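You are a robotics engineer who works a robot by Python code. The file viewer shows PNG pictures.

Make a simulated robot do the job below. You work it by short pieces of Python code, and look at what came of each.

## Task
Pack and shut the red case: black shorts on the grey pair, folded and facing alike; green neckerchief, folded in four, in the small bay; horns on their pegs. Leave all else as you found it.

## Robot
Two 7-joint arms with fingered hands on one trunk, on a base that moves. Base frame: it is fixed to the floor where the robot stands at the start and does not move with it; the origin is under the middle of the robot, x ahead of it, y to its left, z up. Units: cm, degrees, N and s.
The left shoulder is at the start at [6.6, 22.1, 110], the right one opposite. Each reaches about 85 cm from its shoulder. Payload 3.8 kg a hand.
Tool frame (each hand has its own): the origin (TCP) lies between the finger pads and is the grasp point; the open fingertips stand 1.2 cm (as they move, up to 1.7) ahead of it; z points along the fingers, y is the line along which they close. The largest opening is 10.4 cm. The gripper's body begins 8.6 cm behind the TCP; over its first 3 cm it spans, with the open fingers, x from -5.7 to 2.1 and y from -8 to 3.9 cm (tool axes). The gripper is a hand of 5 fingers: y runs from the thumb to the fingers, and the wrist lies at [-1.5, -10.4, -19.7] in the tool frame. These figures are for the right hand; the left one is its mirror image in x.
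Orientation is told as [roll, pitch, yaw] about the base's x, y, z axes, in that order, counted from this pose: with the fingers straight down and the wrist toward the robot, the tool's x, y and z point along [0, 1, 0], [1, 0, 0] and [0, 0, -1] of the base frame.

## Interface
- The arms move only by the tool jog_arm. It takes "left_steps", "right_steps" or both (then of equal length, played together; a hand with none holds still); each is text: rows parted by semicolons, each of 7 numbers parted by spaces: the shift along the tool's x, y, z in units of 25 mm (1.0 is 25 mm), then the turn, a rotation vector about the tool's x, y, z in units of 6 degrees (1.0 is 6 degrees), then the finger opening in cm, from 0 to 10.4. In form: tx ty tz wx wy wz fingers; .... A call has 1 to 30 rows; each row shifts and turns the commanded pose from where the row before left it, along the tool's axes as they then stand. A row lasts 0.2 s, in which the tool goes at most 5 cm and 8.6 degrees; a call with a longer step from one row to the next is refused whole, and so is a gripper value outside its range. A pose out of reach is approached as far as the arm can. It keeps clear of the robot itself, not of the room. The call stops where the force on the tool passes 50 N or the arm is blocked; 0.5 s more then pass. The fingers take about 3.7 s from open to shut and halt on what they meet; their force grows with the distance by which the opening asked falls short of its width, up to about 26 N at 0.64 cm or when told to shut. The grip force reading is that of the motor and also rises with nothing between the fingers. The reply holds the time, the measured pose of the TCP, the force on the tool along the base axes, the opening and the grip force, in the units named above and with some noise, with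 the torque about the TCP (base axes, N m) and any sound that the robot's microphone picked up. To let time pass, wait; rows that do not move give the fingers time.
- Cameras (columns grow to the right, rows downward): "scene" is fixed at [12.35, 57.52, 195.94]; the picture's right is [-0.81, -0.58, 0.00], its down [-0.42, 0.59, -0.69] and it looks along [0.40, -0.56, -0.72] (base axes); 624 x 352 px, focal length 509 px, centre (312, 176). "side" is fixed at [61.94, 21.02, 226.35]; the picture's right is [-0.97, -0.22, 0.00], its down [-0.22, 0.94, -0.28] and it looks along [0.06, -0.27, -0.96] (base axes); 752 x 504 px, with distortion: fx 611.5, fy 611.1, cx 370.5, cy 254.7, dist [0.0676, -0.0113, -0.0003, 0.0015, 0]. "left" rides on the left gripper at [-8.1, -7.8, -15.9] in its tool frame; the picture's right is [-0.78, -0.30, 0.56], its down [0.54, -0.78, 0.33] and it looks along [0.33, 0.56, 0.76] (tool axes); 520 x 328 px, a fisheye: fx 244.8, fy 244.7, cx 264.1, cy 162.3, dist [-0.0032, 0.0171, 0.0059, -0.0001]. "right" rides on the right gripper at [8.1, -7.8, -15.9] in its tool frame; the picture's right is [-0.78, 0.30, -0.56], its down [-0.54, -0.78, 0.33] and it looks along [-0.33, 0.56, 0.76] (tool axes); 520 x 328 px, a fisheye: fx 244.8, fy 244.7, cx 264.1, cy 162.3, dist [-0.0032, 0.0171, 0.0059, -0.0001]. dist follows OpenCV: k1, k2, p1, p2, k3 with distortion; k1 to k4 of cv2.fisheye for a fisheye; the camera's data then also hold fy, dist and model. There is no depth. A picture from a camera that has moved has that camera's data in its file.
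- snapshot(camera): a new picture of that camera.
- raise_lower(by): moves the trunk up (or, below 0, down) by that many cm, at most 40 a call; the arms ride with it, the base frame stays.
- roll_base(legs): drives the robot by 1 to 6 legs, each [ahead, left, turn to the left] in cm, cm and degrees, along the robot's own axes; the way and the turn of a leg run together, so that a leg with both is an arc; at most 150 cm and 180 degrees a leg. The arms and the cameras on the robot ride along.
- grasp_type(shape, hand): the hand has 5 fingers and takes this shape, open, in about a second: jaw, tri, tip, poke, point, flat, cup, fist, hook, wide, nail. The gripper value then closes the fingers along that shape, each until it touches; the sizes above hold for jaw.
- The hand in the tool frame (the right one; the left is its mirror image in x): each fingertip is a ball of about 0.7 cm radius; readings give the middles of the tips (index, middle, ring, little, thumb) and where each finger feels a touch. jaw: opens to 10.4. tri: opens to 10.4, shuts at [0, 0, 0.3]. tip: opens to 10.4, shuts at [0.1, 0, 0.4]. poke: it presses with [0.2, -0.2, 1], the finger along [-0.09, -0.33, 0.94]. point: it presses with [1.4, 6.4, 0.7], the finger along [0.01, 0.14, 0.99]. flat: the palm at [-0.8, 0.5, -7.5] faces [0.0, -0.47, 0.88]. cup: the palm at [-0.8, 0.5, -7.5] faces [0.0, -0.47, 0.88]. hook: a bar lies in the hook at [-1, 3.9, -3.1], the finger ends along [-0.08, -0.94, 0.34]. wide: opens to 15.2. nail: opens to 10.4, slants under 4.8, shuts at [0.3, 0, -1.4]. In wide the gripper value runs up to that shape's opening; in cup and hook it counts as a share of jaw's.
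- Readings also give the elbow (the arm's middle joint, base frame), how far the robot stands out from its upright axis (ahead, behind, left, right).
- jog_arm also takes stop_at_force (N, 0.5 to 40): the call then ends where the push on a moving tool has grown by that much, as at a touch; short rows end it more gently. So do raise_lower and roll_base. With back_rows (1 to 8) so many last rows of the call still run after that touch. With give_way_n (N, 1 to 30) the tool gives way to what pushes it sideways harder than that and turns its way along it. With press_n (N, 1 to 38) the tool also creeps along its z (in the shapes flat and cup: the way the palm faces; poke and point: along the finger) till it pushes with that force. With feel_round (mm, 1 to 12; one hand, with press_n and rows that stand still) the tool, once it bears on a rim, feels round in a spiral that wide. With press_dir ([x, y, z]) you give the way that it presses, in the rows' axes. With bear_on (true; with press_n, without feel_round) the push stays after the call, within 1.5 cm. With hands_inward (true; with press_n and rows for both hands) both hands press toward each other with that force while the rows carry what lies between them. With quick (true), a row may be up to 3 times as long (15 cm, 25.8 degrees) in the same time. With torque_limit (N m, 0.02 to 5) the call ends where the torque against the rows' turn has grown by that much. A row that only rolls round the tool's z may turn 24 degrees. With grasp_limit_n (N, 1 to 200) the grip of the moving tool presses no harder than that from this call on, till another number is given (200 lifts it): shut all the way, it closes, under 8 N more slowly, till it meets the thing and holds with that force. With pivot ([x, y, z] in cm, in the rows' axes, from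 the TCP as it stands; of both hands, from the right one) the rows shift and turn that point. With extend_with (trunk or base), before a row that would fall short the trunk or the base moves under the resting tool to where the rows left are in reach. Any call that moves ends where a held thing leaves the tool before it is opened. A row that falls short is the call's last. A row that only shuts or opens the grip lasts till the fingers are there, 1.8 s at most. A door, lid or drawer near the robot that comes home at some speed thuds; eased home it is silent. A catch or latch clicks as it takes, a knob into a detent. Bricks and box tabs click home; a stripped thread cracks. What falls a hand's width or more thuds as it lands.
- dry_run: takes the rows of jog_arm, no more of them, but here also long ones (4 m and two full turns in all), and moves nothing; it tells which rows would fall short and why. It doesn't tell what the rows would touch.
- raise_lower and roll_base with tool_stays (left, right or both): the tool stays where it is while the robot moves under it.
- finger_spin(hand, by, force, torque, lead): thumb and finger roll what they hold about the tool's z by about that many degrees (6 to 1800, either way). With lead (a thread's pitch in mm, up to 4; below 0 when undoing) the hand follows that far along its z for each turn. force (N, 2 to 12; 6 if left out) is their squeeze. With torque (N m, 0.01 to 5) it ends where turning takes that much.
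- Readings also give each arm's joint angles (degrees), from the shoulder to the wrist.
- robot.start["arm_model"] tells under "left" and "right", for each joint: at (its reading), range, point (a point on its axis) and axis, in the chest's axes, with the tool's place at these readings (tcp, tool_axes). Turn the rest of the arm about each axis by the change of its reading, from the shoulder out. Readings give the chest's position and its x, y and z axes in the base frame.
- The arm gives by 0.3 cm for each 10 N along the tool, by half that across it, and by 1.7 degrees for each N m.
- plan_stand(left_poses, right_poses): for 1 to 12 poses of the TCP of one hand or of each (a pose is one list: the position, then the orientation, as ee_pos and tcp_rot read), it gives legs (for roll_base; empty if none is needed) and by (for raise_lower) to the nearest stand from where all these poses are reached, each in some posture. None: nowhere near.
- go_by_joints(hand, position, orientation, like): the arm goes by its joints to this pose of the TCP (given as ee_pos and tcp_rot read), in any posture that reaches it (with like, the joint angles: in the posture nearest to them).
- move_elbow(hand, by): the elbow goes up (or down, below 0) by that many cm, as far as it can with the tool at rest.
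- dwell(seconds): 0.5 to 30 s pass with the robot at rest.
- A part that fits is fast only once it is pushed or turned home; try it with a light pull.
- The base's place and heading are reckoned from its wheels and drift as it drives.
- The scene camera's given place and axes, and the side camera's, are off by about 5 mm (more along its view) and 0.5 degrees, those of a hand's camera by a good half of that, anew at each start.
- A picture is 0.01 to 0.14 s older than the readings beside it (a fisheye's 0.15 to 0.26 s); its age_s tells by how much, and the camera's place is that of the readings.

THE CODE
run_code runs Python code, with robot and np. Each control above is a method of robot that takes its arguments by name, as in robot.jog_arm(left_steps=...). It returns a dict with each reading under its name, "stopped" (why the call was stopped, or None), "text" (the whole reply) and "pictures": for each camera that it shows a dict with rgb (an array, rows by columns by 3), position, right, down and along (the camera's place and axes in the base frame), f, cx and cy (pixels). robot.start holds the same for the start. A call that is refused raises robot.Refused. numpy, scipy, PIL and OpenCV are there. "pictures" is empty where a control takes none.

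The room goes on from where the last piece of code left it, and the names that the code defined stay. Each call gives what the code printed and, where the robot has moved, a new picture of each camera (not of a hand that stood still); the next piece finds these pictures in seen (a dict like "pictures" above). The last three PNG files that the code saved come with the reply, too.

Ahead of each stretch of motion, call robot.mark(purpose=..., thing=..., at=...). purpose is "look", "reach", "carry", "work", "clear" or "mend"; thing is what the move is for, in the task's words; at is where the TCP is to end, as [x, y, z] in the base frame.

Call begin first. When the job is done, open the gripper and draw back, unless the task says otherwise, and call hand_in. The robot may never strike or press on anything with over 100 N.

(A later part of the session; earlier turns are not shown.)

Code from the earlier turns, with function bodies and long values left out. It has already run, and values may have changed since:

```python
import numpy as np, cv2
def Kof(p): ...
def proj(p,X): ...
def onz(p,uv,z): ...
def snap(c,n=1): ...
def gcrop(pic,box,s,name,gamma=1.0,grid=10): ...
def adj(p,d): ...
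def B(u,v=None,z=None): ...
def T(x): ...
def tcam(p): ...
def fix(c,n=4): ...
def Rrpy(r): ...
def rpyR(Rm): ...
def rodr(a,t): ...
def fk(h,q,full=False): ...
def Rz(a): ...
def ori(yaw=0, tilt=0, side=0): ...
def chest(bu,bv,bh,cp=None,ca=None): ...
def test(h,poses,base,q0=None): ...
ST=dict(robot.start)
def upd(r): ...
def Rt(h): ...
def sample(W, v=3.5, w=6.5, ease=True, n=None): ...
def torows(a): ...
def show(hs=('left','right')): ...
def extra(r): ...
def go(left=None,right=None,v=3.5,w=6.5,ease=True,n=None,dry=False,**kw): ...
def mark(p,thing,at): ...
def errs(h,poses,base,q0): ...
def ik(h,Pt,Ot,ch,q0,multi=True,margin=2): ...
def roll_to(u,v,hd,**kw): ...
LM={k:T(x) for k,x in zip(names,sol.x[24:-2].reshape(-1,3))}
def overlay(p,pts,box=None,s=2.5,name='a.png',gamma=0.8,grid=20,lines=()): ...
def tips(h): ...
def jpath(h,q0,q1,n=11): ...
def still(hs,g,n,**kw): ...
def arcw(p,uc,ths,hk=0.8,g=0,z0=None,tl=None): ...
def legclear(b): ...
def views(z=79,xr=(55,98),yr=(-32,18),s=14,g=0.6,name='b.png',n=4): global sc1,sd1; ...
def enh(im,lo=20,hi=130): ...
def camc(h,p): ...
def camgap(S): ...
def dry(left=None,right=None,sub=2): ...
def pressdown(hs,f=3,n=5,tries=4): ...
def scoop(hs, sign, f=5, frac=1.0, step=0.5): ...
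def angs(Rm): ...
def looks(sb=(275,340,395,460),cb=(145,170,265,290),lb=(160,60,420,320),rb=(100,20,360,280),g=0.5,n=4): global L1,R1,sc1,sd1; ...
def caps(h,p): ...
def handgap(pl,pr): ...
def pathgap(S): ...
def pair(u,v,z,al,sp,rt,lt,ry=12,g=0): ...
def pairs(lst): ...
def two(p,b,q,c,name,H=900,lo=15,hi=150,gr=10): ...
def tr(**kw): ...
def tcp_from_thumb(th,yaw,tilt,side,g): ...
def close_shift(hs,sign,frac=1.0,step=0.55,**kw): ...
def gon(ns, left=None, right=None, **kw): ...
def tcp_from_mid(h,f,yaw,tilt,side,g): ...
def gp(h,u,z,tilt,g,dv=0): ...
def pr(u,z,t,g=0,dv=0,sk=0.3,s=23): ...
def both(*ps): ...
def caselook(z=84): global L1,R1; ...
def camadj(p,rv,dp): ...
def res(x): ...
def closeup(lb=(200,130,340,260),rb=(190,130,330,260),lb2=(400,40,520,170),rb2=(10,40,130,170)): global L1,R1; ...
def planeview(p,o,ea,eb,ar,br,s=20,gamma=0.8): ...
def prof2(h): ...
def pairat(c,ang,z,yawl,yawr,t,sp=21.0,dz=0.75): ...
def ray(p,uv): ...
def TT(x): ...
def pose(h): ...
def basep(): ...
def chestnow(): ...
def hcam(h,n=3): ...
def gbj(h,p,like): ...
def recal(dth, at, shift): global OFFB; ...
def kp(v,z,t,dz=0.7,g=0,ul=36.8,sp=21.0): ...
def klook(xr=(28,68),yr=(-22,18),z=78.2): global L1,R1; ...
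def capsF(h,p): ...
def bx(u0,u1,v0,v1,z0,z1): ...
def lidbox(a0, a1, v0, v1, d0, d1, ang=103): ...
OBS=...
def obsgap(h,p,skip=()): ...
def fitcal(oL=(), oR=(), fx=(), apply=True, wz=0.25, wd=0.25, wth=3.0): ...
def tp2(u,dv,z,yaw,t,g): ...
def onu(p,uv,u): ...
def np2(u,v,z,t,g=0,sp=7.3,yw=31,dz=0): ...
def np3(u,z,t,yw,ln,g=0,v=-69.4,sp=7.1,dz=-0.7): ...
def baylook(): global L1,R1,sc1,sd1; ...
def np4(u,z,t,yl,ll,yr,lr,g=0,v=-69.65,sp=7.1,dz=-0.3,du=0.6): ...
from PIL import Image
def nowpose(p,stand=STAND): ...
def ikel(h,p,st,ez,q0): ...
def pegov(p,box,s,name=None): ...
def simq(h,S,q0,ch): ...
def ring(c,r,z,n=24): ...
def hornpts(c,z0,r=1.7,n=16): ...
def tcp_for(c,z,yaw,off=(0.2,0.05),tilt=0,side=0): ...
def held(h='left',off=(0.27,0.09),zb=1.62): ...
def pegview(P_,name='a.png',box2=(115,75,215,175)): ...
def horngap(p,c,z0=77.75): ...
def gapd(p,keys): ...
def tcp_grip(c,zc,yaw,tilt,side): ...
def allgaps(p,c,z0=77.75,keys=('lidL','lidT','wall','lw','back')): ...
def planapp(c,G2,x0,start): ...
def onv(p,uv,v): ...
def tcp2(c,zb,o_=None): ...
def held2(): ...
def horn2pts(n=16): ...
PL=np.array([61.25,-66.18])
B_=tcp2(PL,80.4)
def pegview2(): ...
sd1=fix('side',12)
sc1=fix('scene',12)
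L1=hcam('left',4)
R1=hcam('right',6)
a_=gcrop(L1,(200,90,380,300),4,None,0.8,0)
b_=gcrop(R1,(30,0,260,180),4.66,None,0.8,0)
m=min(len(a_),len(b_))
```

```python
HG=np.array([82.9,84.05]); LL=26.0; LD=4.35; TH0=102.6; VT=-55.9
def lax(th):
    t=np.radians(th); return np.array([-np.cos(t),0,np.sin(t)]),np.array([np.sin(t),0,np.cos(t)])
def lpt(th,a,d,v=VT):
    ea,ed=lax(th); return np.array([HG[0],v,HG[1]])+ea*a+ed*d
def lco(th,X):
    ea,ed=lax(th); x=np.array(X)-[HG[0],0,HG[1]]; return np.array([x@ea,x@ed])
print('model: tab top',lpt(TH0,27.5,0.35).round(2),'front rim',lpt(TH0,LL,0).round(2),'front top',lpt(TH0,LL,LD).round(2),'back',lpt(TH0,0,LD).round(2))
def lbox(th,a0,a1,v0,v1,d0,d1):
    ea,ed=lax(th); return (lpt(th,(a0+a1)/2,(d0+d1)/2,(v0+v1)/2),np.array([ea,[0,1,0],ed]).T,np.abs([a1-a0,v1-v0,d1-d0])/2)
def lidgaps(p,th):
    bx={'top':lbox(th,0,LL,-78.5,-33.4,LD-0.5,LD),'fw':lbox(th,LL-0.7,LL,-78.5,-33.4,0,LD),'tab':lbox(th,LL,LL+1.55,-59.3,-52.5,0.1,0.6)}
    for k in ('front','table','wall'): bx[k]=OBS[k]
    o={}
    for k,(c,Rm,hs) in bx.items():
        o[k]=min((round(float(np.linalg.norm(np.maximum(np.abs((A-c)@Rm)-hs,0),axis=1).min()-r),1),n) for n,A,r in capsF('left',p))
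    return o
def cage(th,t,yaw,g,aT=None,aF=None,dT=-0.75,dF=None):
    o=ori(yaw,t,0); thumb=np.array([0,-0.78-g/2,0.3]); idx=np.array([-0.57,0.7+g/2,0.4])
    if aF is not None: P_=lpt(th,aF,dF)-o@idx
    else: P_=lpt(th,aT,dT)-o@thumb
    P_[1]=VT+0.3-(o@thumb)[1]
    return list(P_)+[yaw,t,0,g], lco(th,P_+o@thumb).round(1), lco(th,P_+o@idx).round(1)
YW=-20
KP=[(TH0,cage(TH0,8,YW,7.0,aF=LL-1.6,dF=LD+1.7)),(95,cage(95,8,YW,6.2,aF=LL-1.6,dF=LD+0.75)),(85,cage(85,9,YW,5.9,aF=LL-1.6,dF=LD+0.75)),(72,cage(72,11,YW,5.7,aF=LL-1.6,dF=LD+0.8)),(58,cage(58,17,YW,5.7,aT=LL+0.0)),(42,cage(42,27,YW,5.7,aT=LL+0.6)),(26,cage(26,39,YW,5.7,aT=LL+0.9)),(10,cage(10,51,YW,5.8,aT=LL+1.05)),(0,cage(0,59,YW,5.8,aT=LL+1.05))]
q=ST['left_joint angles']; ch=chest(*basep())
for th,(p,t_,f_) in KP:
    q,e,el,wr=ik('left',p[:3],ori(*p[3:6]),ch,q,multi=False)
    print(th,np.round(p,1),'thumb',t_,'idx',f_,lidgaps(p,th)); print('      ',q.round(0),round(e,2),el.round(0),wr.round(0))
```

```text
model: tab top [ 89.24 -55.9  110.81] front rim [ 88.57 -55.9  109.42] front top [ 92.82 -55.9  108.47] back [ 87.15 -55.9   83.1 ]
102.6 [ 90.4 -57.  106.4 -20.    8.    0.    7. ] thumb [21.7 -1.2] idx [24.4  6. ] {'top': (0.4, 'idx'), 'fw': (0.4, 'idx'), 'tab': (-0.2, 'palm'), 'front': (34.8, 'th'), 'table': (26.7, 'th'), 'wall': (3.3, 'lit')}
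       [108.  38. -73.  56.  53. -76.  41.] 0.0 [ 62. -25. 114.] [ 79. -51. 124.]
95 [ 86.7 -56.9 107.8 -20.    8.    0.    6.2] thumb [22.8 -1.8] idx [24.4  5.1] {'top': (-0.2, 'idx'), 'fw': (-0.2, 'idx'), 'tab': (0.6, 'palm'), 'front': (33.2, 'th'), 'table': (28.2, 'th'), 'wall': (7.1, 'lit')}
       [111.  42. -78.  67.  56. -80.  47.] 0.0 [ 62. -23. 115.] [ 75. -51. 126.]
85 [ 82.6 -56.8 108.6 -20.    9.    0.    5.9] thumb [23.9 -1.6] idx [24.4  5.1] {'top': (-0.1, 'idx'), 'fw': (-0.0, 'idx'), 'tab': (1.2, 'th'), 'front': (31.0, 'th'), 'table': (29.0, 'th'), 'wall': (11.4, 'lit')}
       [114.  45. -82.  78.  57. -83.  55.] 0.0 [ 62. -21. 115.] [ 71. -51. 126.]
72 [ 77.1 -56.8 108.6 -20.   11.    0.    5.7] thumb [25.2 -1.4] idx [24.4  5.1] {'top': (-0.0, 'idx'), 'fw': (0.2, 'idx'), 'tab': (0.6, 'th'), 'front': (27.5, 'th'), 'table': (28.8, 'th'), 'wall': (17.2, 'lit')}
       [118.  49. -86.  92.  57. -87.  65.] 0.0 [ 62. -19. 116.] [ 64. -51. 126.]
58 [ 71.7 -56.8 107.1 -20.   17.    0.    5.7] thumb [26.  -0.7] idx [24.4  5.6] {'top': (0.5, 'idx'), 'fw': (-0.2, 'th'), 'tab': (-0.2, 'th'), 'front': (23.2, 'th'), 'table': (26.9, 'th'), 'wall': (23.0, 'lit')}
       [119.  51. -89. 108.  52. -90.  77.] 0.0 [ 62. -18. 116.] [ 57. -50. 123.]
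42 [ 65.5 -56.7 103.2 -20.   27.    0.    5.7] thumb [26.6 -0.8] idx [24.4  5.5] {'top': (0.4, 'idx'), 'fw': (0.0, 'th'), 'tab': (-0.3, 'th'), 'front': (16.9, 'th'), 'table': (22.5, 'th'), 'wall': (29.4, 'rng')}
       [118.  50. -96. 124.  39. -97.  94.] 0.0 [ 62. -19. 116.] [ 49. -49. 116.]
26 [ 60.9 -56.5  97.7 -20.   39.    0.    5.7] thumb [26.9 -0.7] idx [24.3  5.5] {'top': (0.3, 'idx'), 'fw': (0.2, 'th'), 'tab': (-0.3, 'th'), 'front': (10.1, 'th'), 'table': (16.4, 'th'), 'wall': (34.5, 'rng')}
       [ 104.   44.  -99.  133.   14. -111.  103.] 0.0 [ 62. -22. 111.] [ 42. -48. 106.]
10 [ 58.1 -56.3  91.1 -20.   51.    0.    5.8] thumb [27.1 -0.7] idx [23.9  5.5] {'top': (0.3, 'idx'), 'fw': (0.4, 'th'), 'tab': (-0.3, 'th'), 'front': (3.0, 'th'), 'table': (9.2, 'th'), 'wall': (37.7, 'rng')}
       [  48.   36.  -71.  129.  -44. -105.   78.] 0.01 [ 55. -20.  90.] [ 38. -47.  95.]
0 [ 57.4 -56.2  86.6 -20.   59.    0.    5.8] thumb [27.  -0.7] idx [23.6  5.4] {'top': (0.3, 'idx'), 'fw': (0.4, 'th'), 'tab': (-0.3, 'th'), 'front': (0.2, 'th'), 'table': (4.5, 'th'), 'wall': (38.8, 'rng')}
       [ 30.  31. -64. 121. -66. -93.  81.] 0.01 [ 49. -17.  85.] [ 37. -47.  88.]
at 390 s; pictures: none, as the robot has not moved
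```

```python
def arc(y0,y1,tend=58):
    ths=[TH0,95,85,72,58,42,26,10,0]; ys=np.interp(ths,[0,30,80,TH0],[y1,y1,y0,y0]); ts=np.array([8,8,9,11,17,27,39,51,59])*tend/59
    out=[cage(TH0,ts[0],ys[0],7.0,aF=LL-1.6,dF=LD+1.7),cage(95,ts[1],ys[1],6.2,aF=LL-1.6,dF=LD+0.75),cage(85,ts[2],ys[2],5.9,aF=LL-1.6,dF=LD+0.75),cage(72,ts[3],ys[3],5.7,aF=LL-1.6,dF=LD+0.8)]
    for th,t,y,aT in zip(ths[4:],ts[4:],ys[4:],[0,0.6,0.9,1.0,1.0]): out.append(cage(th,t,y,5.7,aT=LL+aT))
    return ths,out
PRE=[[66,-63,101,-48,8,-3,5],[78,-58,112.5,-30,14,0,7],[88.8,-57,113.5,-22,12,0,7.4]]
for y1,te in ((-35,55),(-45,55),(-55,55),(-65,55),(-45,45),(-55,45)):
    ths,out=arc(-22,y1,te); W=PRE+[o[0] for o in out]
    S=sample({'left':W},2.0,4)['left']; o=simq('left',S,ST['left_joint angles'],ch)
    print(y1,te,'end',o[-1].round(0),'min',o[:,:7].min(0).round(0),'max',o[:,:7].max(0).round(0),'idx',out[-1][2],lidgaps(out[-1][0],0))
    q=o[-1][:7]
    print('     ',[ (ez,)+tuple(ikel('left',out[-1][0],basep(),ez,q)[i] if i else ikel('left',out[-1][0],basep(),ez,q)[0][[3,5]].tolist() for i in (0,1)) for ez in (105,100,95)])
```

```text
-35 55 end [  91.   41. -123.  129.  -28. -106.  115.   62.  -23.  104.] min [  91.   38. -123.   55.  -28. -106.   40.] max [122.  56. -86. 139.  66. -54. 115.] idx [23.9  5.1] {'top': (-0.1, 'idx'), 'fw': (0.3, 'th'), 'tab': (-0.4, 'th'), 'front': (0.2, 'th'), 'table': (4.5, 'th'), 'wall': (38.2, 'lit')}
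      [(105, [129.0, -107.0], np.float64(0.0)), (100, [129.0, -101.0], np.float64(0.0)), (95, [129.0, -93.0], np.float64(0.0))]
-45 55 end [  84.   52. -117.  131.  -39.  -89.  111.   61.  -17.  103.] min [  84.   38. -117.   55.  -39.  -89.   40.] max [122.  63. -86. 141.  66. -54. 111.] idx [24.4  5.1] {'top': (-0.1, 'idx'), 'fw': (0.3, 'idx'), 'tab': (-0.5, 'th'), 'front': (0.2, 'th'), 'table': (4.5, 'th'), 'wall': (38.0, 'lit')}
      [(105, [131.0, -93.0], np.float64(0.0)), (100, [131.0, -85.0], np.float64(0.0)), (95, [131.0, -75.0], np.float64(0.0))]
-55 55 end [  77.   62. -109.  132.  -48.  -71.  112.   60.  -12.  102.] min [  77.   38. -109.   55.  -48.  -81.   40.] max [122.  69. -86. 141.  66. -54. 112.] idx [25.1  5.1] {'top': (-0.1, 'idx'), 'fw': (-0.0, 'idx'), 'tab': (-0.6, 'th'), 'front': (0.2, 'th'), 'table': (4.5, 'th'), 'wall': (37.9, 'lit')}
      [(105, [132.0, -76.0], np.float64(0.0)), (100, [132.0, -67.0], np.float64(0.0)), (95, [132.0, -57.0], np.float64(0.0))]
-65 55 end [  70.   68. -100.  131.  -55.  -54.  117.   59.   -8.  102.] min [  70.   38. -100.   55.  -55.  -80.   40.] max [122.  74. -86. 140.  66. -45. 117.] idx [25.7  5.1] {'top': (-0.4, 'palm'), 'fw': (-0.4, 'palm'), 'tab': (-0.7, 'th'), 'front': (0.2, 'th'), 'table': (4.5, 'th'), 'wall': (37.9, 'lit')}
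      [(105, [131.0, -59.0], np.float64(0.0)), (100, [131.0, -49.0], np.float64(0.0)), (95, [131.0, -39.0], np.float64(0.0))]
-45 45 end [  88.   54. -113.  134.  -25.  -84.  107.   62.  -16.  104.] min [  88.   37. -113.   52.  -25.  -84.   39.] max [122.  61. -86. 139.  66. -54. 107.] idx [23.8  4.3] {'top': (-0.8, 'idx'), 'fw': (0.3, 'th'), 'tab': (-0.7, 'th'), 'front': (0.2, 'th'), 'table': (4.5, 'th'), 'wall': (37.2, 'lit')}
      [(105, [134.0, -84.0], np.float64(0.0)), (100, [134.0, -79.0], np.float64(0.0)), (95, [134.0, -73.0], np.float64(0.0))]
-55 45 end [  81.   63. -106.  135.  -30.  -66.  105.   61.  -12.  104.] min [  81.   37. -106.   52.  -30.  -82.   39.] max [122.  67. -86. 140.  66. -54. 105.] idx [24.5  4.3] {'top': (-0.8, 'idx'), 'fw': (-0.1, 'idx'), 'tab': (-0.8, 'th'), 'front': (0.2, 'th'), 'table': (4.5, 'th'), 'wall': (37.2, 'lit')}
      [(105, [135.0, -68.0], np.float64(0.0)), (100, [135.0, -62.0], np.float64(0.0)), (95, [135.0, -56.0], np.float64(0.0))]
at 390 s; pictures: none, as the robot has not moved
```

```python
VT=-56.7
ths=[TH0,95,85,72,58,42,26,10,4,0]
ys=[-22,-22,-22,-22,-24,-29,-36,-42,-44,-45]; ts=[8,8,9,11,16,25,36,48,52,55]
def arcpose(i):
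    th,y,t=ths[i],ys[i],ts[i]
    if i==0: return cage(th,t,y,7.0,aF=LL-1.5,dF=LD+1.7)
    if i<4: return cage(th,t,y,[0,6.2,5.9,5.8][i],aF=LL-1.5,dF=LD+0.78)
    return cage(th,t,y,5.9,aT=LL+[0.0,0.6,0.9,1.0,1.0,1.0][i-4],dT=-0.8)
ARC=[arcpose(i) for i in range(len(ths))]
for th,(p,t_,f_) in zip(ths,ARC): print(th,np.round(p,1),t_,f_)
PRE=[[65.5,-64,99.5,-50,7,-4,5],[77,-59.5,111,-31,15,0,7],[87.5,-57.9,112.9,-22,14,0,7.4]]
S=sample({'left':PRE+[ARC[0][0]]},1.0,2)['left']
for k in ('top','fw','tab','wall'): print(k,min(lidgaps(p,TH0)[k] for p in S[:-3]))
print(min(obsgap('left',p,skip=('lidT','lidF')) for p in S), min(horngap(p,PL,80.65) for p in S))
_=dry(left=PRE+[x[0] for x in ARC],sub=2)
```

```text
102.6 [ 90.5 -58.  106.5 -22.    8.    0.    7. ] [21.8 -1.1] [24.5  6. ]
95 [ 86.8 -57.8 107.9 -22.    8.    0.    6.2] [22.9 -1.6] [24.5  5.1]
85 [ 82.7 -57.8 108.7 -22.    9.    0.    5.9] [24.  -1.5] [24.5  5.1]
72 [ 77.1 -57.7 108.6 -22.   11.    0.    5.8] [25.3 -1.4] [24.5  5.1]
58 [ 71.6 -57.8 107.  -24.   16.    0.    5.9] [26.  -0.8] [24.3  5.5]
42 [ 65.4 -58.  103.1 -29.   25.    0.    5.9] [26.6 -0.8] [24.5  5.2]
26 [ 60.7 -58.1  97.6 -36.   36.    0.    5.9] [26.9 -0.8] [24.7  5. ]
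10 [ 57.9 -57.9  90.9 -42.   48.    0.    5.9] [27.  -0.8] [24.6  5.1]
4 [ 57.4 -57.8  88.3 -44.   52.    0.    5.9] [27.  -0.8] [24.5  5.1]
0 [ 57.2 -57.7  86.5 -45.   55.    0.    5.9] [27.  -0.8] [24.4  5.2]
top (0.5, 'idx')
fw (0.5, 'idx')
tab (1.6, 'mid')
wall (3.7, 'lit')
(3.1, 'lit', 'wall') (2.57, 'mid')
26 rows: every row is in reach
at 390 s; pictures: scene, side
```

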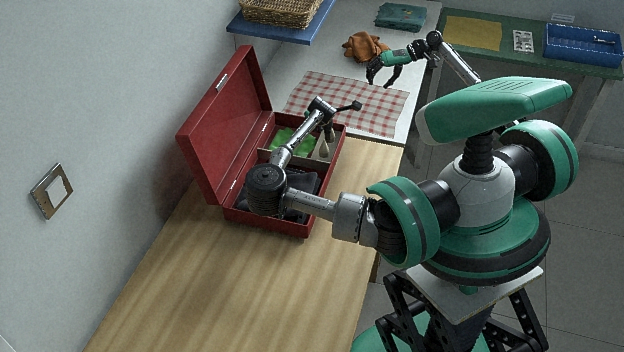

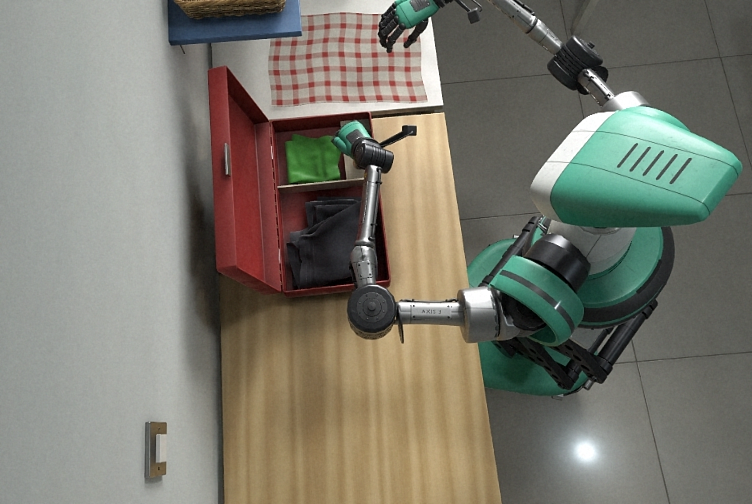

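```python
PRE=[[65.5,-64,99.5,-50,7,-4,5],[77,-59.7,111,-31,15,0,7],[85,-58.3,113.0,-24,15,0,7.4],[89.4,-58,112.0,-22,13,0,7.4]]
S=sample({'left':PRE},1.0,2)['left']
print({k:min(lidgaps(p,TH0)[k] for p in S) for k in ('top','fw','tab','wall')})
mark('reach','lid of the red case',PRE[-1])
r=go(left=PRE,v=3.0)
L1=hcam('left',6); R1=hcam('right',4); sd1=fix('side',6); sc1=fix('scene',6)
def lidlines(th):
    ln=[(lpt(th,LL,0,-33.4),lpt(th,LL,0,-78.5)),(lpt(th,LL,LD,-33.4),lpt(th,LL,LD,-78.5)),(lpt(th,0,0,-78.5),lpt(th,LL,0,-78.5)),(lpt(th,0,0,-33.4),lpt(th,LL,0,-33.4)),(lpt(th,27.55,0.35,-52.5),lpt(th,27.55,0.35,-59.3))]
    return ln
overlay(L1,list(tips('left')),s=3,name='a.png',lines=lidlines(TH0))
two(sd1,(200,55,400,305),sc1,(165,35,360,245),'t.png',H=900,lo=5,hi=200,gr=0)
```

```text
{'top': (3.3, 'idx'), 'fw': (2.5, 'th'), 'tab': (2.0, 'mid'), 'wall': (4.2, 'lit')}
   | left joints allow a turn about the tool's z of: [60.0, -50.0]
t 394.0 stopped None base [ 12.8 -30.5 -44.6]
  left [89.45, -58.06, 112.09, -22.34, 13.2, 0.3] w 7.32 gf 0.1 F [0.7, -0.9, 0.7] q [120.0, 40.0, -87.0, 61.0, 61.0, -73.0, 44.0]
at 394 s; pictures: scene, left, side, a.png, t.png
```

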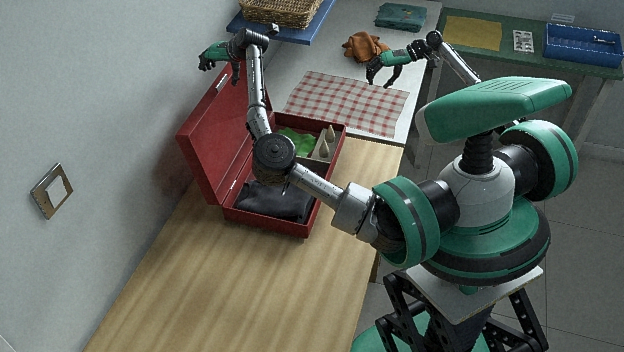

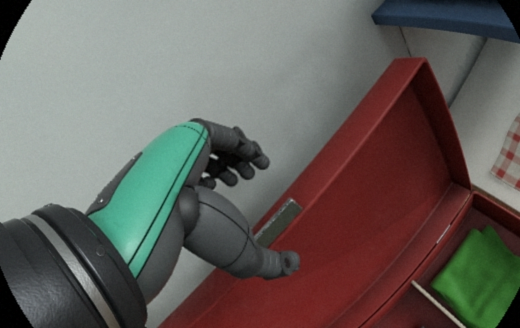

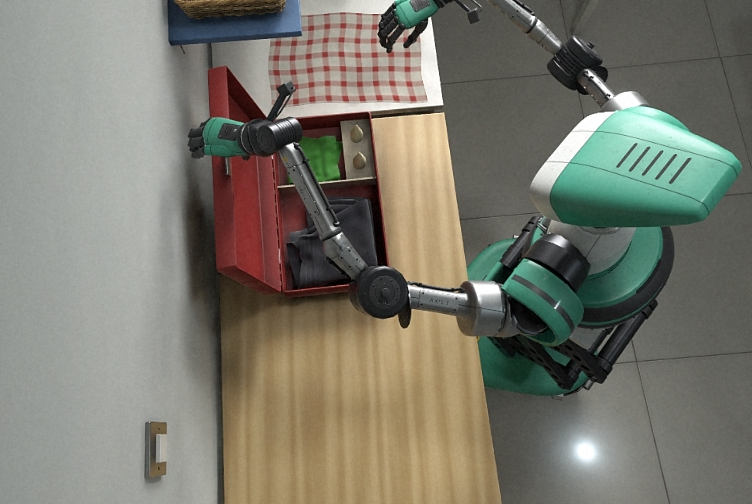

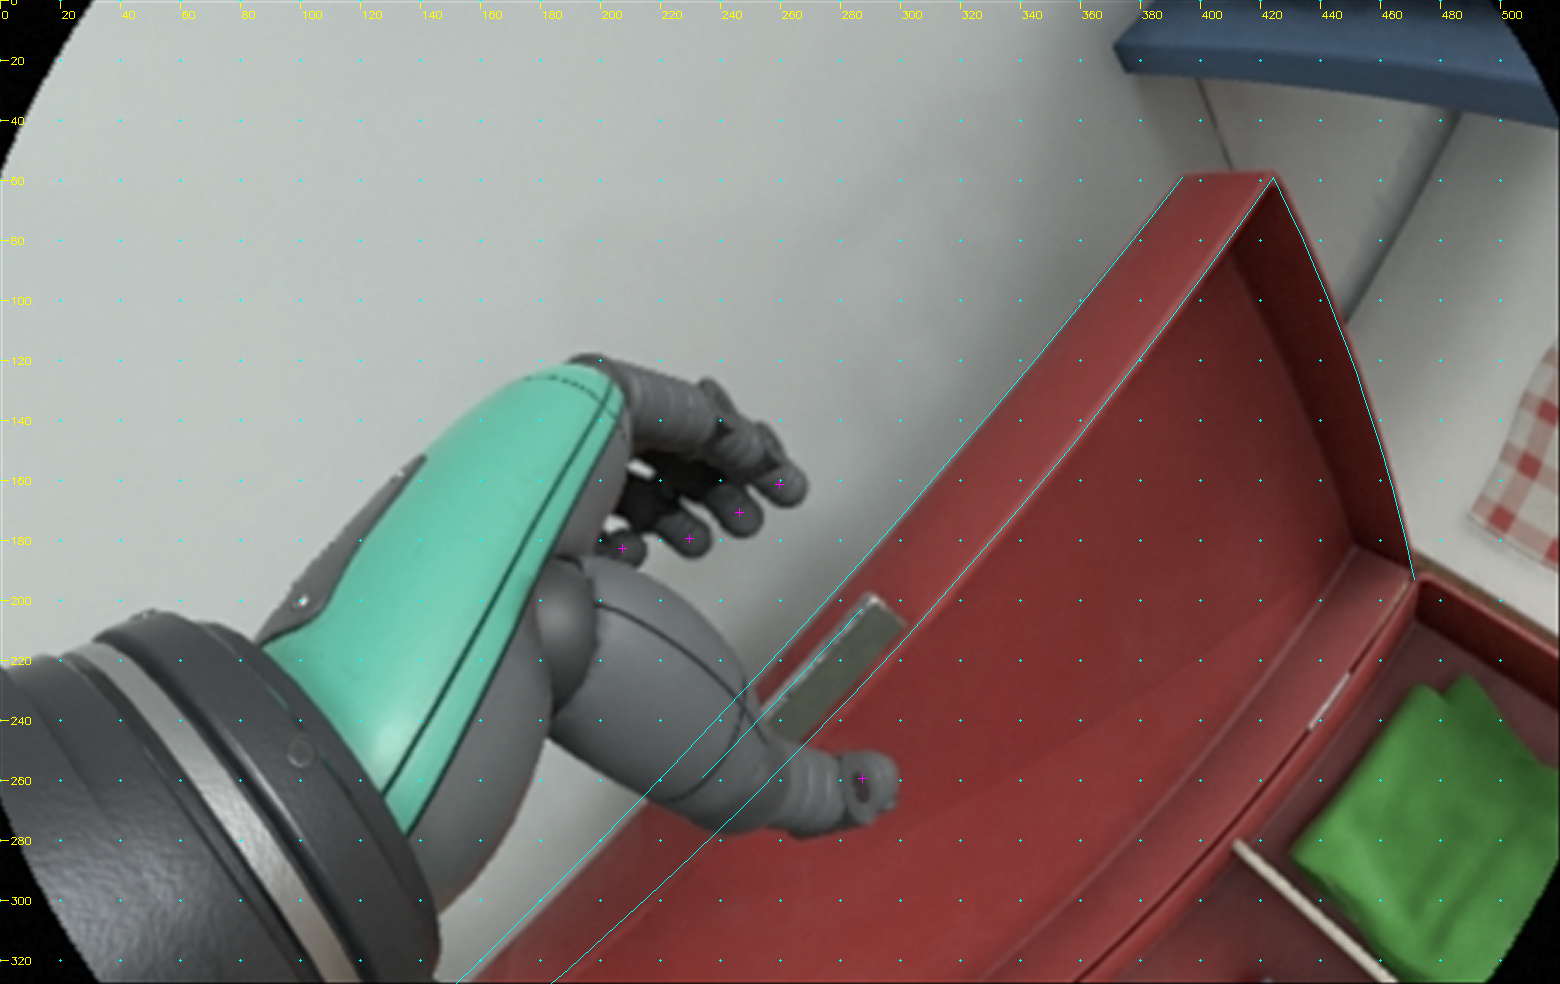

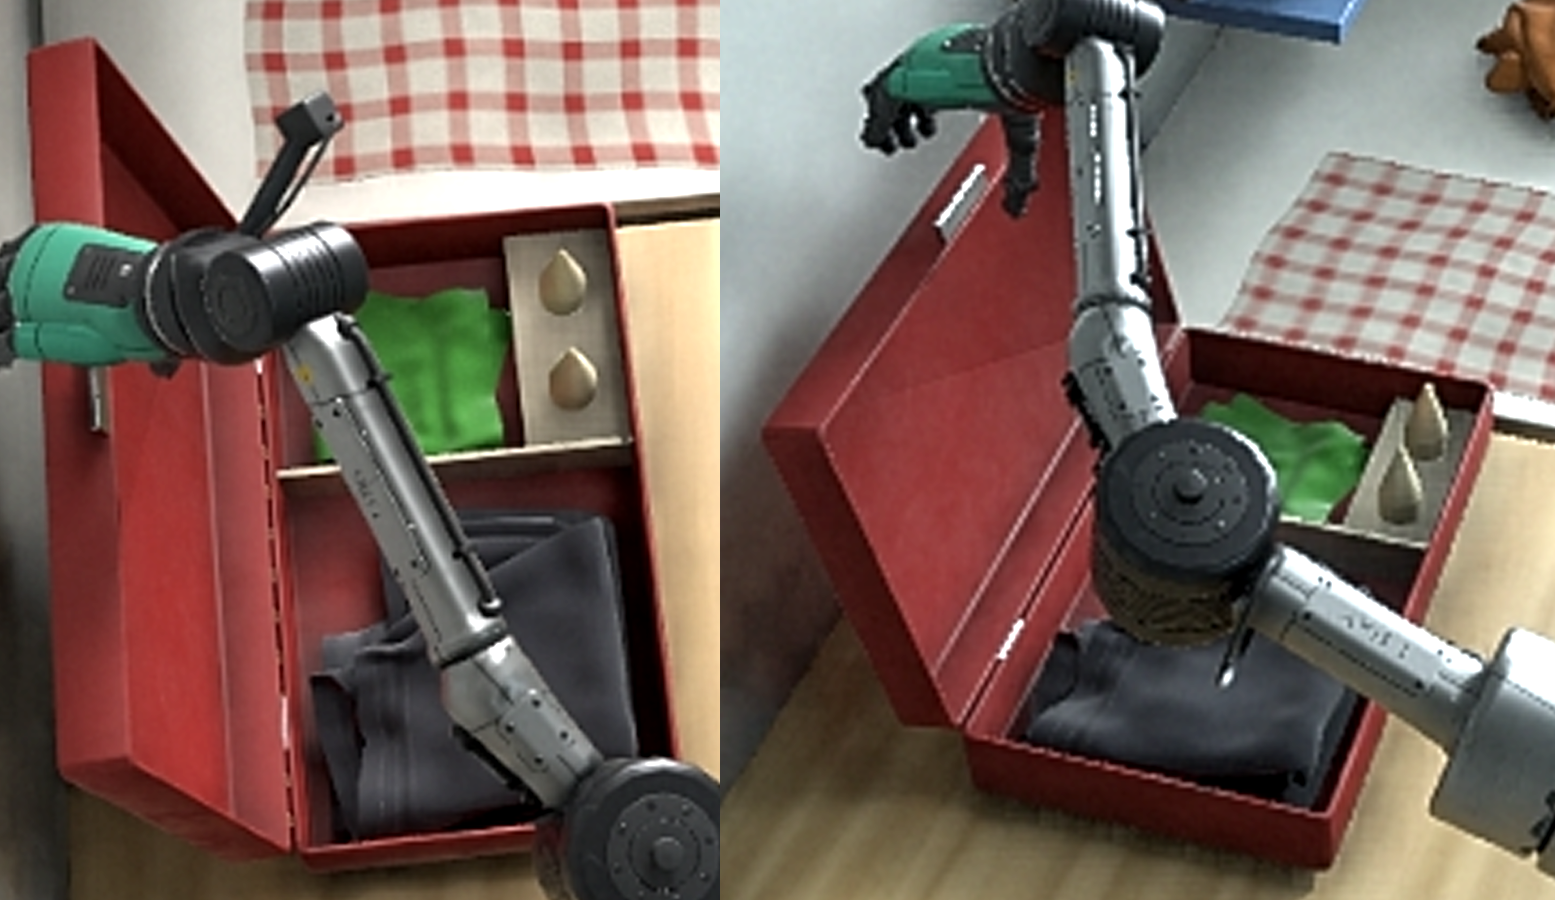

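```python
F0=np.array(T(ST['left_wrist_force']))
mark('reach','lid of the red case',ARC[0][0])
r=gon([5],left=[ARC[0][0]])
if r['stopped'] is None and np.linalg.norm(np.array(T(ST['left_wrist_force']))-F0)<4:
    mark('work','lid of the red case',ARC[3][0])
    r=gon([5,4,5],left=[ARC[1][0],ARC[2][0],ARC[3][0]])
L1=hcam('left',4); R1=hcam('right',4); sd1=fix('side',4); sc1=fix('scene',4)
overlay(L1,list(tips('left')),s=3,name='a.png',lines=lidlines(72))
overlay(sc1,list(tips('left')),(165,15,360,245),4,'b.png',lines=lidlines(72),grid=0);
```

```text
| left joints allow a turn about the tool's z of: [50.0, -50.0]
t 395.4 stopped None base [ 12.8 -30.5 -44.6]
  left [90.36, -58.08, 106.49, -21.84, 7.9, -0.1] w 6.99 gf 0.0 F [0.5, -0.8, 0.4] q [115.0, 39.0, -86.0, 57.0, 63.0, -71.0, 42.0]
   | left joints allow a turn about the tool's z of: [120.0, -100.0]
t 398.7 stopped None base [ 12.8 -30.5 -44.6]
  left [77.11, -57.59, 108.63, -21.84, 10.9, -0.2] w 5.79 gf 0.0 F [0.6, -0.5, 0.7] q [118.0, 49.0, -86.0, 93.0, 58.0, -86.0, 64.0]
at 399 s; pictures: scene, left, side, a.png, b.png
```

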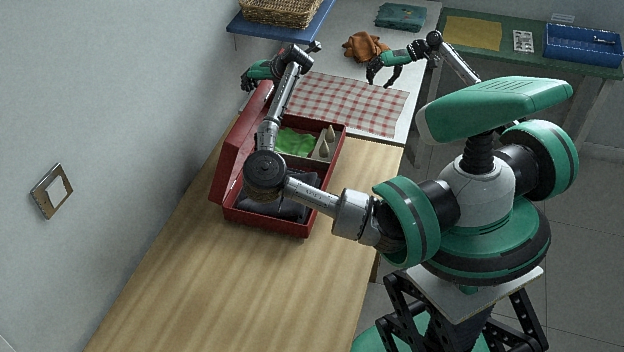

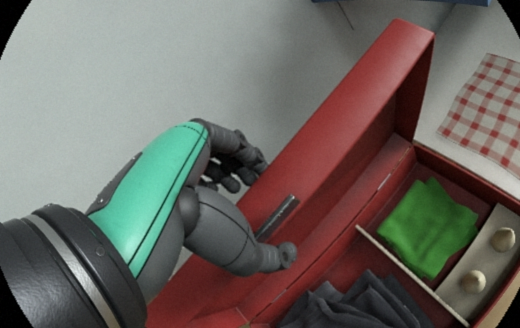

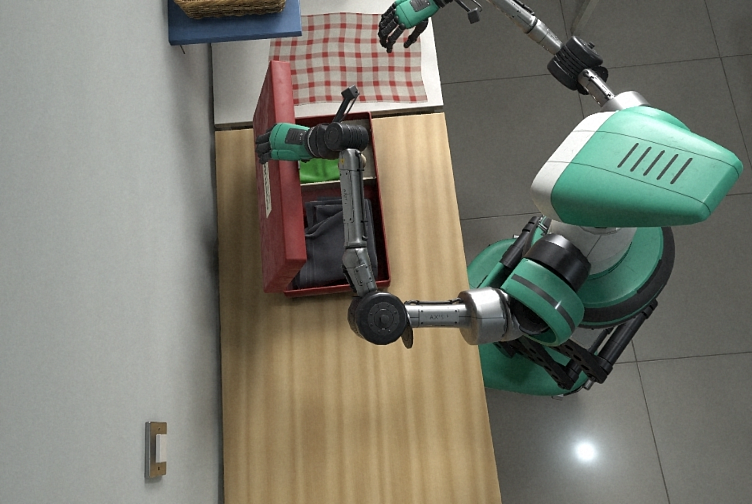

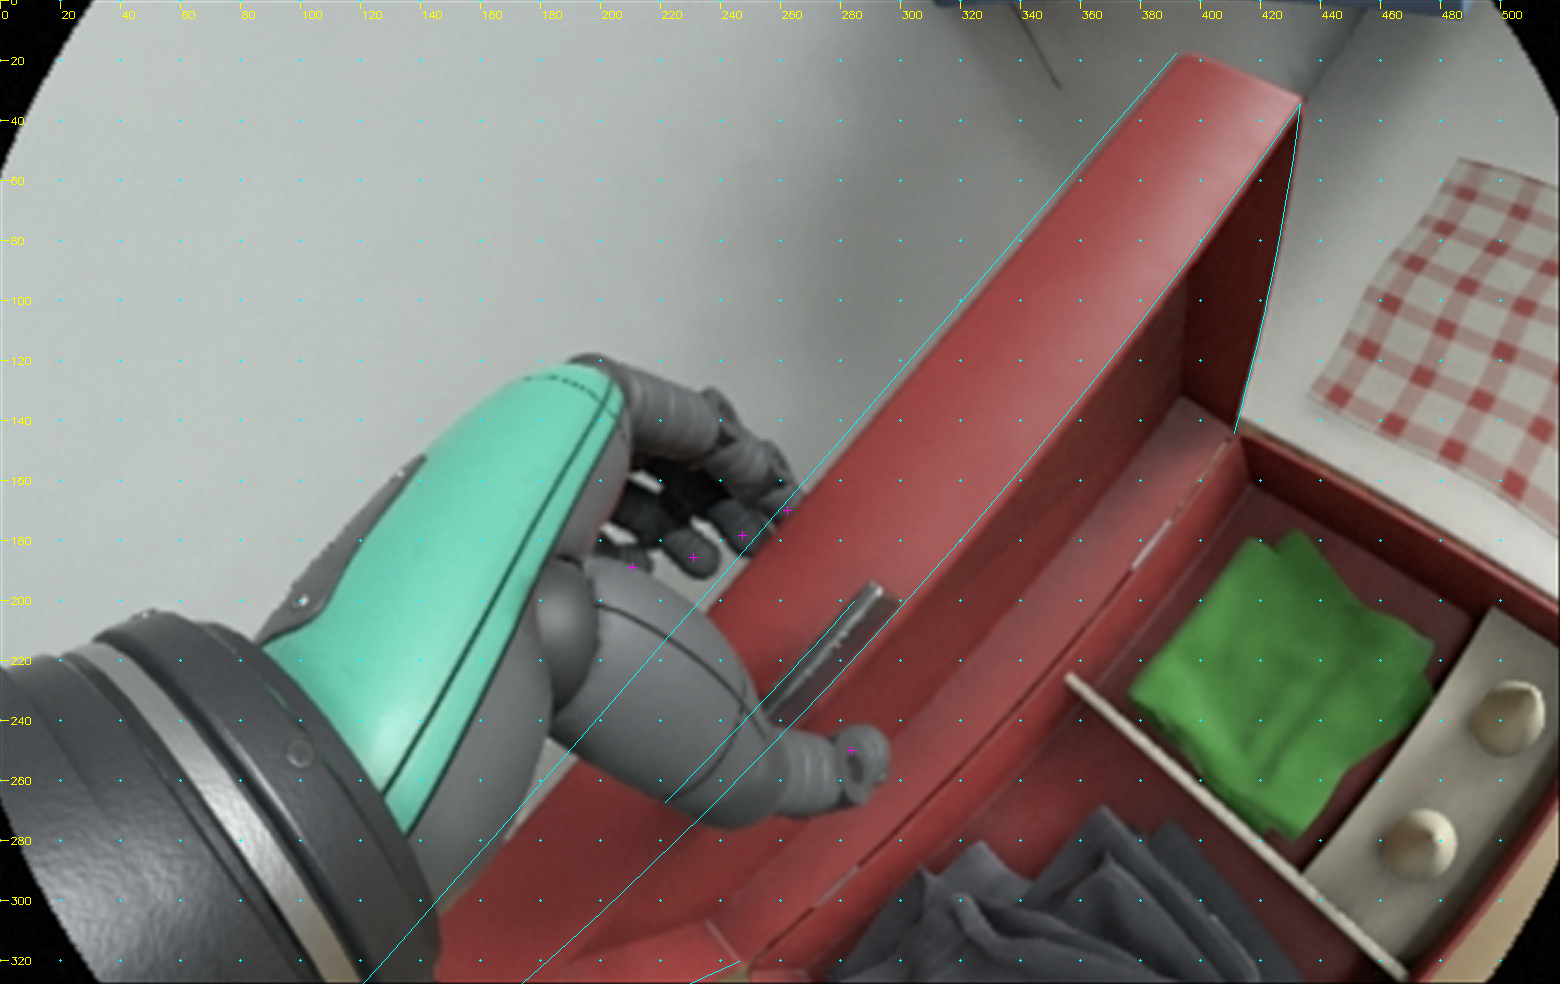

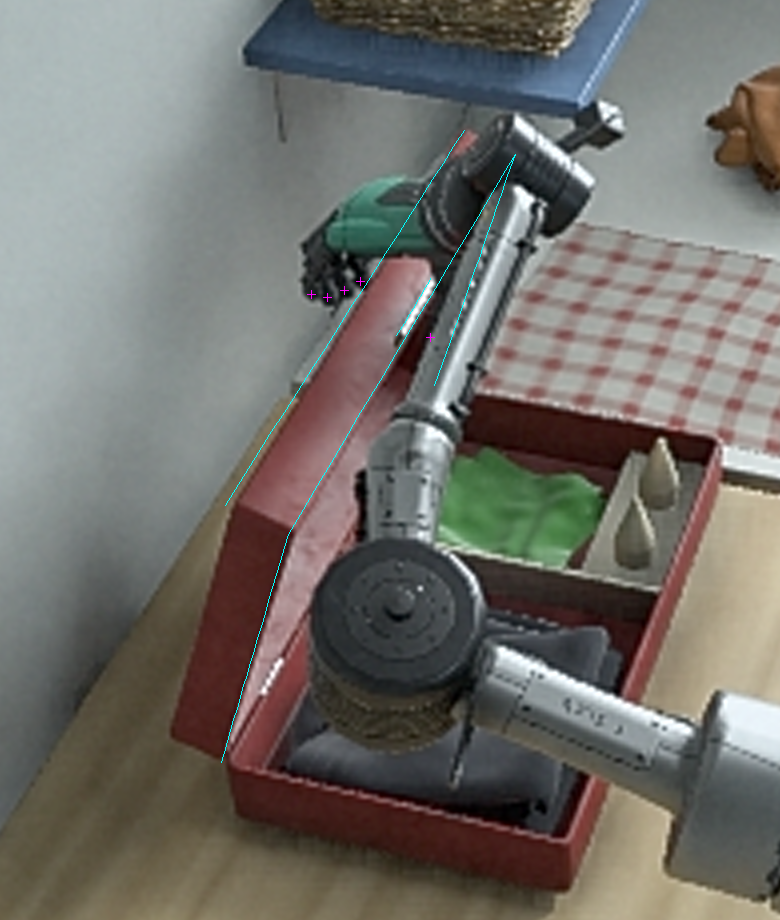

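```python
A2=[cage(58,16,-24,5.8,aT=LL-0.1,dT=-0.9),cage(42,25,-29,5.8,aT=LL+0.4,dT=-0.85),cage(26,36,-36,5.8,aT=LL+0.6,dT=-0.8),cage(13,46,-41,5.8,aT=LL+0.7,dT=-0.8)]
for x in A2: print(np.round(x[0],1),x[1],x[2])
mark('work','lid of the red case',A2[-1][0])
r=gon([4,4,4,5],left=[x[0] for x in A2])
print(T(ST['left_elbow']))
L1=hcam('left',4); R1=hcam('right',4); sd1=fix('side',4); sc1=fix('scene',4)
overlay(L1,list(tips('left')),s=3,name='a.png',lines=lidlines(13))
overlay(R1,list(tips('left')),(0,0,320,220),4,'b.png',lines=lidlines(13),grid=0);
```

```text
[ 71.6 -57.8 106.8 -24.   16.    0.    5.8] [25.9 -0.9] [24.2  5.4]
[ 65.5 -58.  102.9 -29.   25.    0.    5.8] [26.4 -0.8] [24.3  5.1]
[ 60.9 -58.   97.4 -36.   36.    0.    5.8] [26.6 -0.8] [24.4  4.9]
[ 58.5 -57.9  92.1 -41.   46.    0.    5.8] [26.7 -0.8] [24.5  5. ]
   | left_touch: [-, -, -, -, [0.18, -3.41, -1.19]]
   | left joints allow a turn about the tool's z of: [80.0, -30.0]
t 402.5 stopped None base [ 12.8 -30.5 -44.6]
  left [58.47, -57.94, 91.96, -41.34, 46.2, 0.3] w 5.88 gf 0.0 F [-1.5, -1.3, 0.0] q [100.0, 52.0, -114.0, 138.0, -13.0, -91.0, 106.0]
[ 62.89861879 -18.72570037 108.01      ]
at 403 s; pictures: scene, left, side, a.png, b.png
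```

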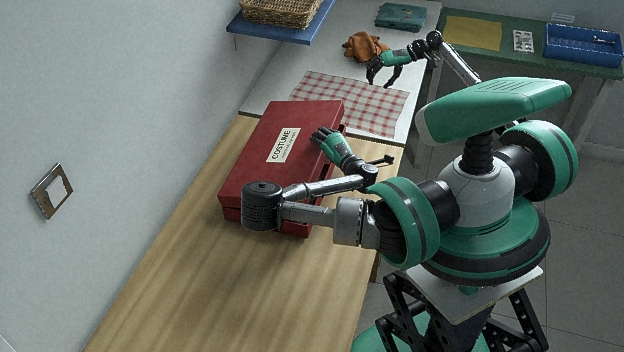

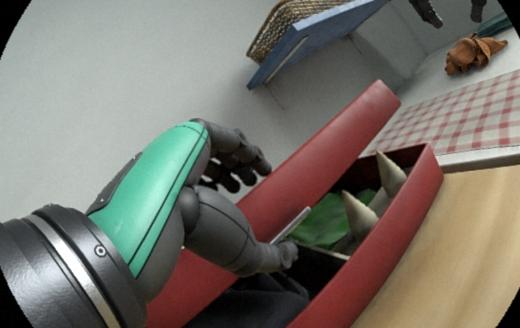

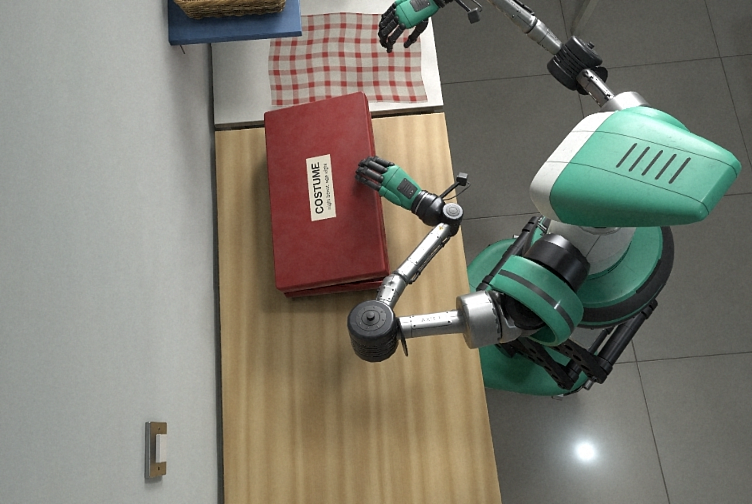

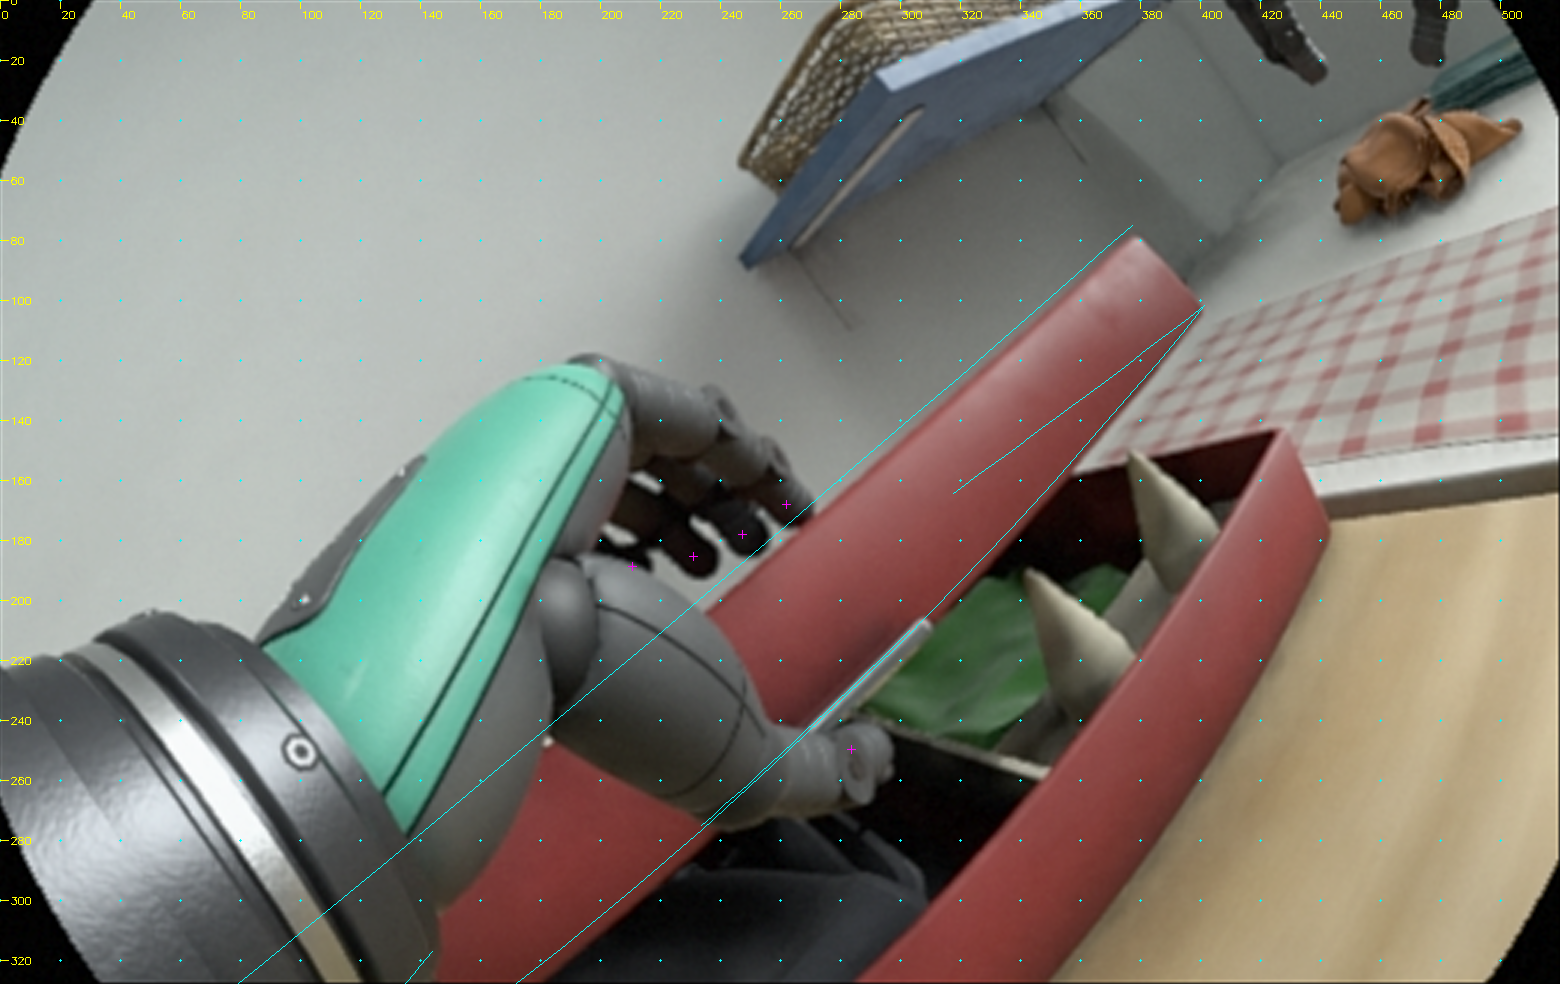

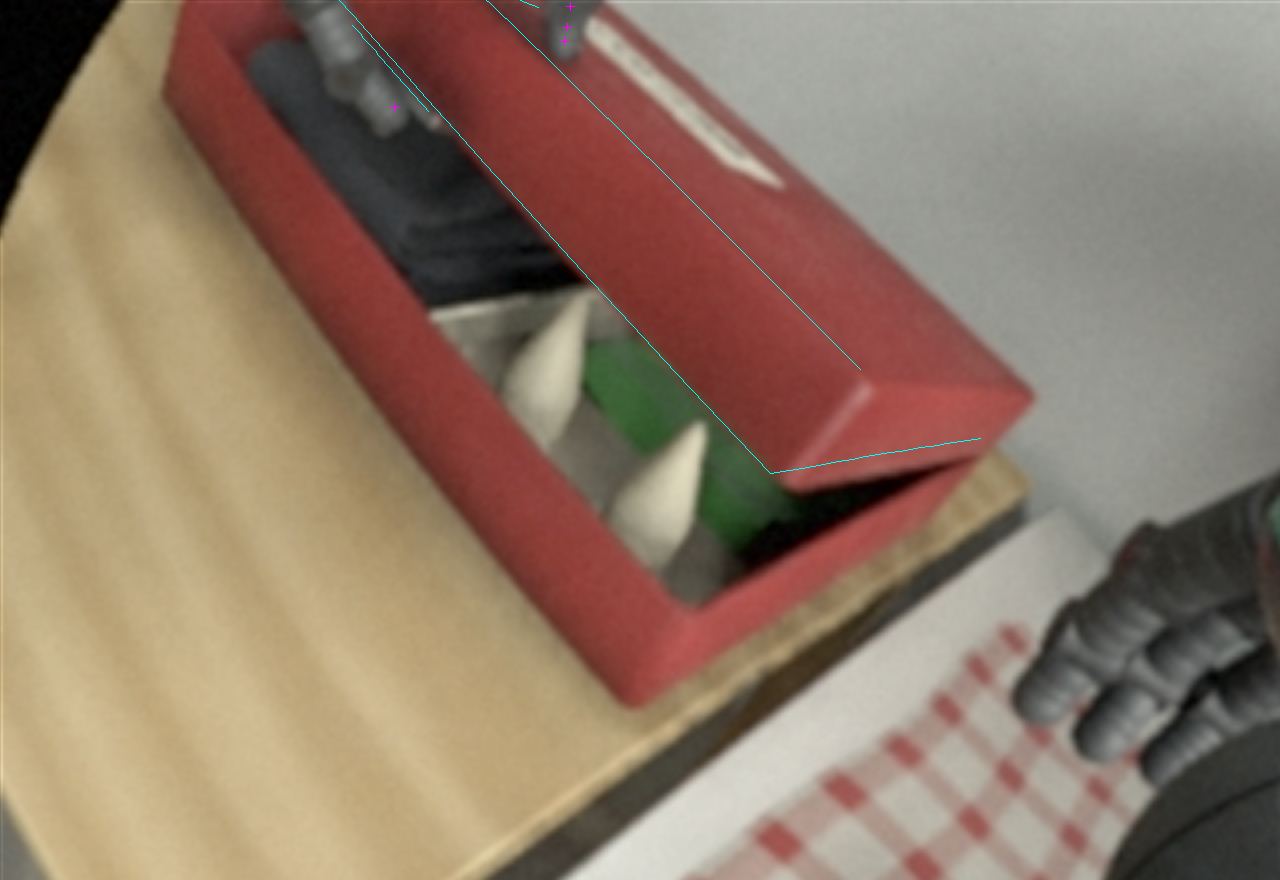

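```python
A3=[cage(6,50,-43,5.8,aT=LL+0.9,dT=-0.8),cage(0,54,-44.5,5.8,aT=LL+1.0,dT=-0.8),cage(-1.4,54.5,-44.5,5.8,aT=LL+1.0,dT=-0.8)]
for x in A3: print(np.round(x[0],1),x[1],x[2])
mark('work','lid of the red case',A3[-1][0])
r=gon([7,8,3],left=[x[0] for x in A3],stop_at_force=7)
print(r['text'][:250]); print(T(ST['left_elbow'])); print(tips('left').round(2))
L1=hcam('left',4); R1=hcam('right',4); sd1=fix('side',4); sc1=fix('scene',4)
overlay(L1,list(tips('left')),s=3,name='a.png',grid=0)
overlay(R1,[],(0,0,320,220),4,'b.png',grid=0);
```

```text
[ 57.6 -57.9  89.1 -43.   50.    0.    5.8] [26.9 -0.8] [24.4  5. ]
[ 57.3 -57.7  86.4 -44.5  54.    0.    5.8] [27.  -0.8] [24.3  5. ]
[ 57.3 -57.7  85.8 -44.5  54.5   0.    5.8] [27.  -0.8] [24.2  5. ]
   | left_touch: [[-0.61, 3.14, 0.68], [1.14, 3.11, 0.66], [2.74, 2.9, 0.35], -, [0.29, -3.32, -1.06]]
   | left joints allow a turn about the tool's z of: [100.0, -130.0]
t 406.6 stopped None base [ 12.8 -30.5 -44.6]
  left [57.24, -57.72, 86.15, -44.44, 54.8, 0.0] w 5.64 gf 1.1 F [-0.6, 0.7, 6.7] q [88.0, 49.0, -121.0, 131.0, -36.0, -93.0, 113.0]
time_s: 406.6
left_ee_pos: [72.91, -37.0, 86.15]
left_tcp_rot: [0.0, -54.8, -25.6]
left_wrist_force: [-0.8, 0.5, 6.7]
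left_wrist_torque: [0.08, 0.09, -0.05]
left_grip_width: 5.64
left_gripper_force: 1.1
left_shape: jaw
left_fingertips: [[-0.58, 3.61,
[ 62.32501542 -19.80971106 103.6       ]
[[ 58.53 -59.79  88.89]
 [ 59.67 -58.56  88.89]
 [ 60.57 -57.12  88.88]
 [ 60.81 -55.21  89.37]
 [ 55.9  -56.49  83.  ]]
at 407 s; pictures: scene, left, side, a.png, b.png
```

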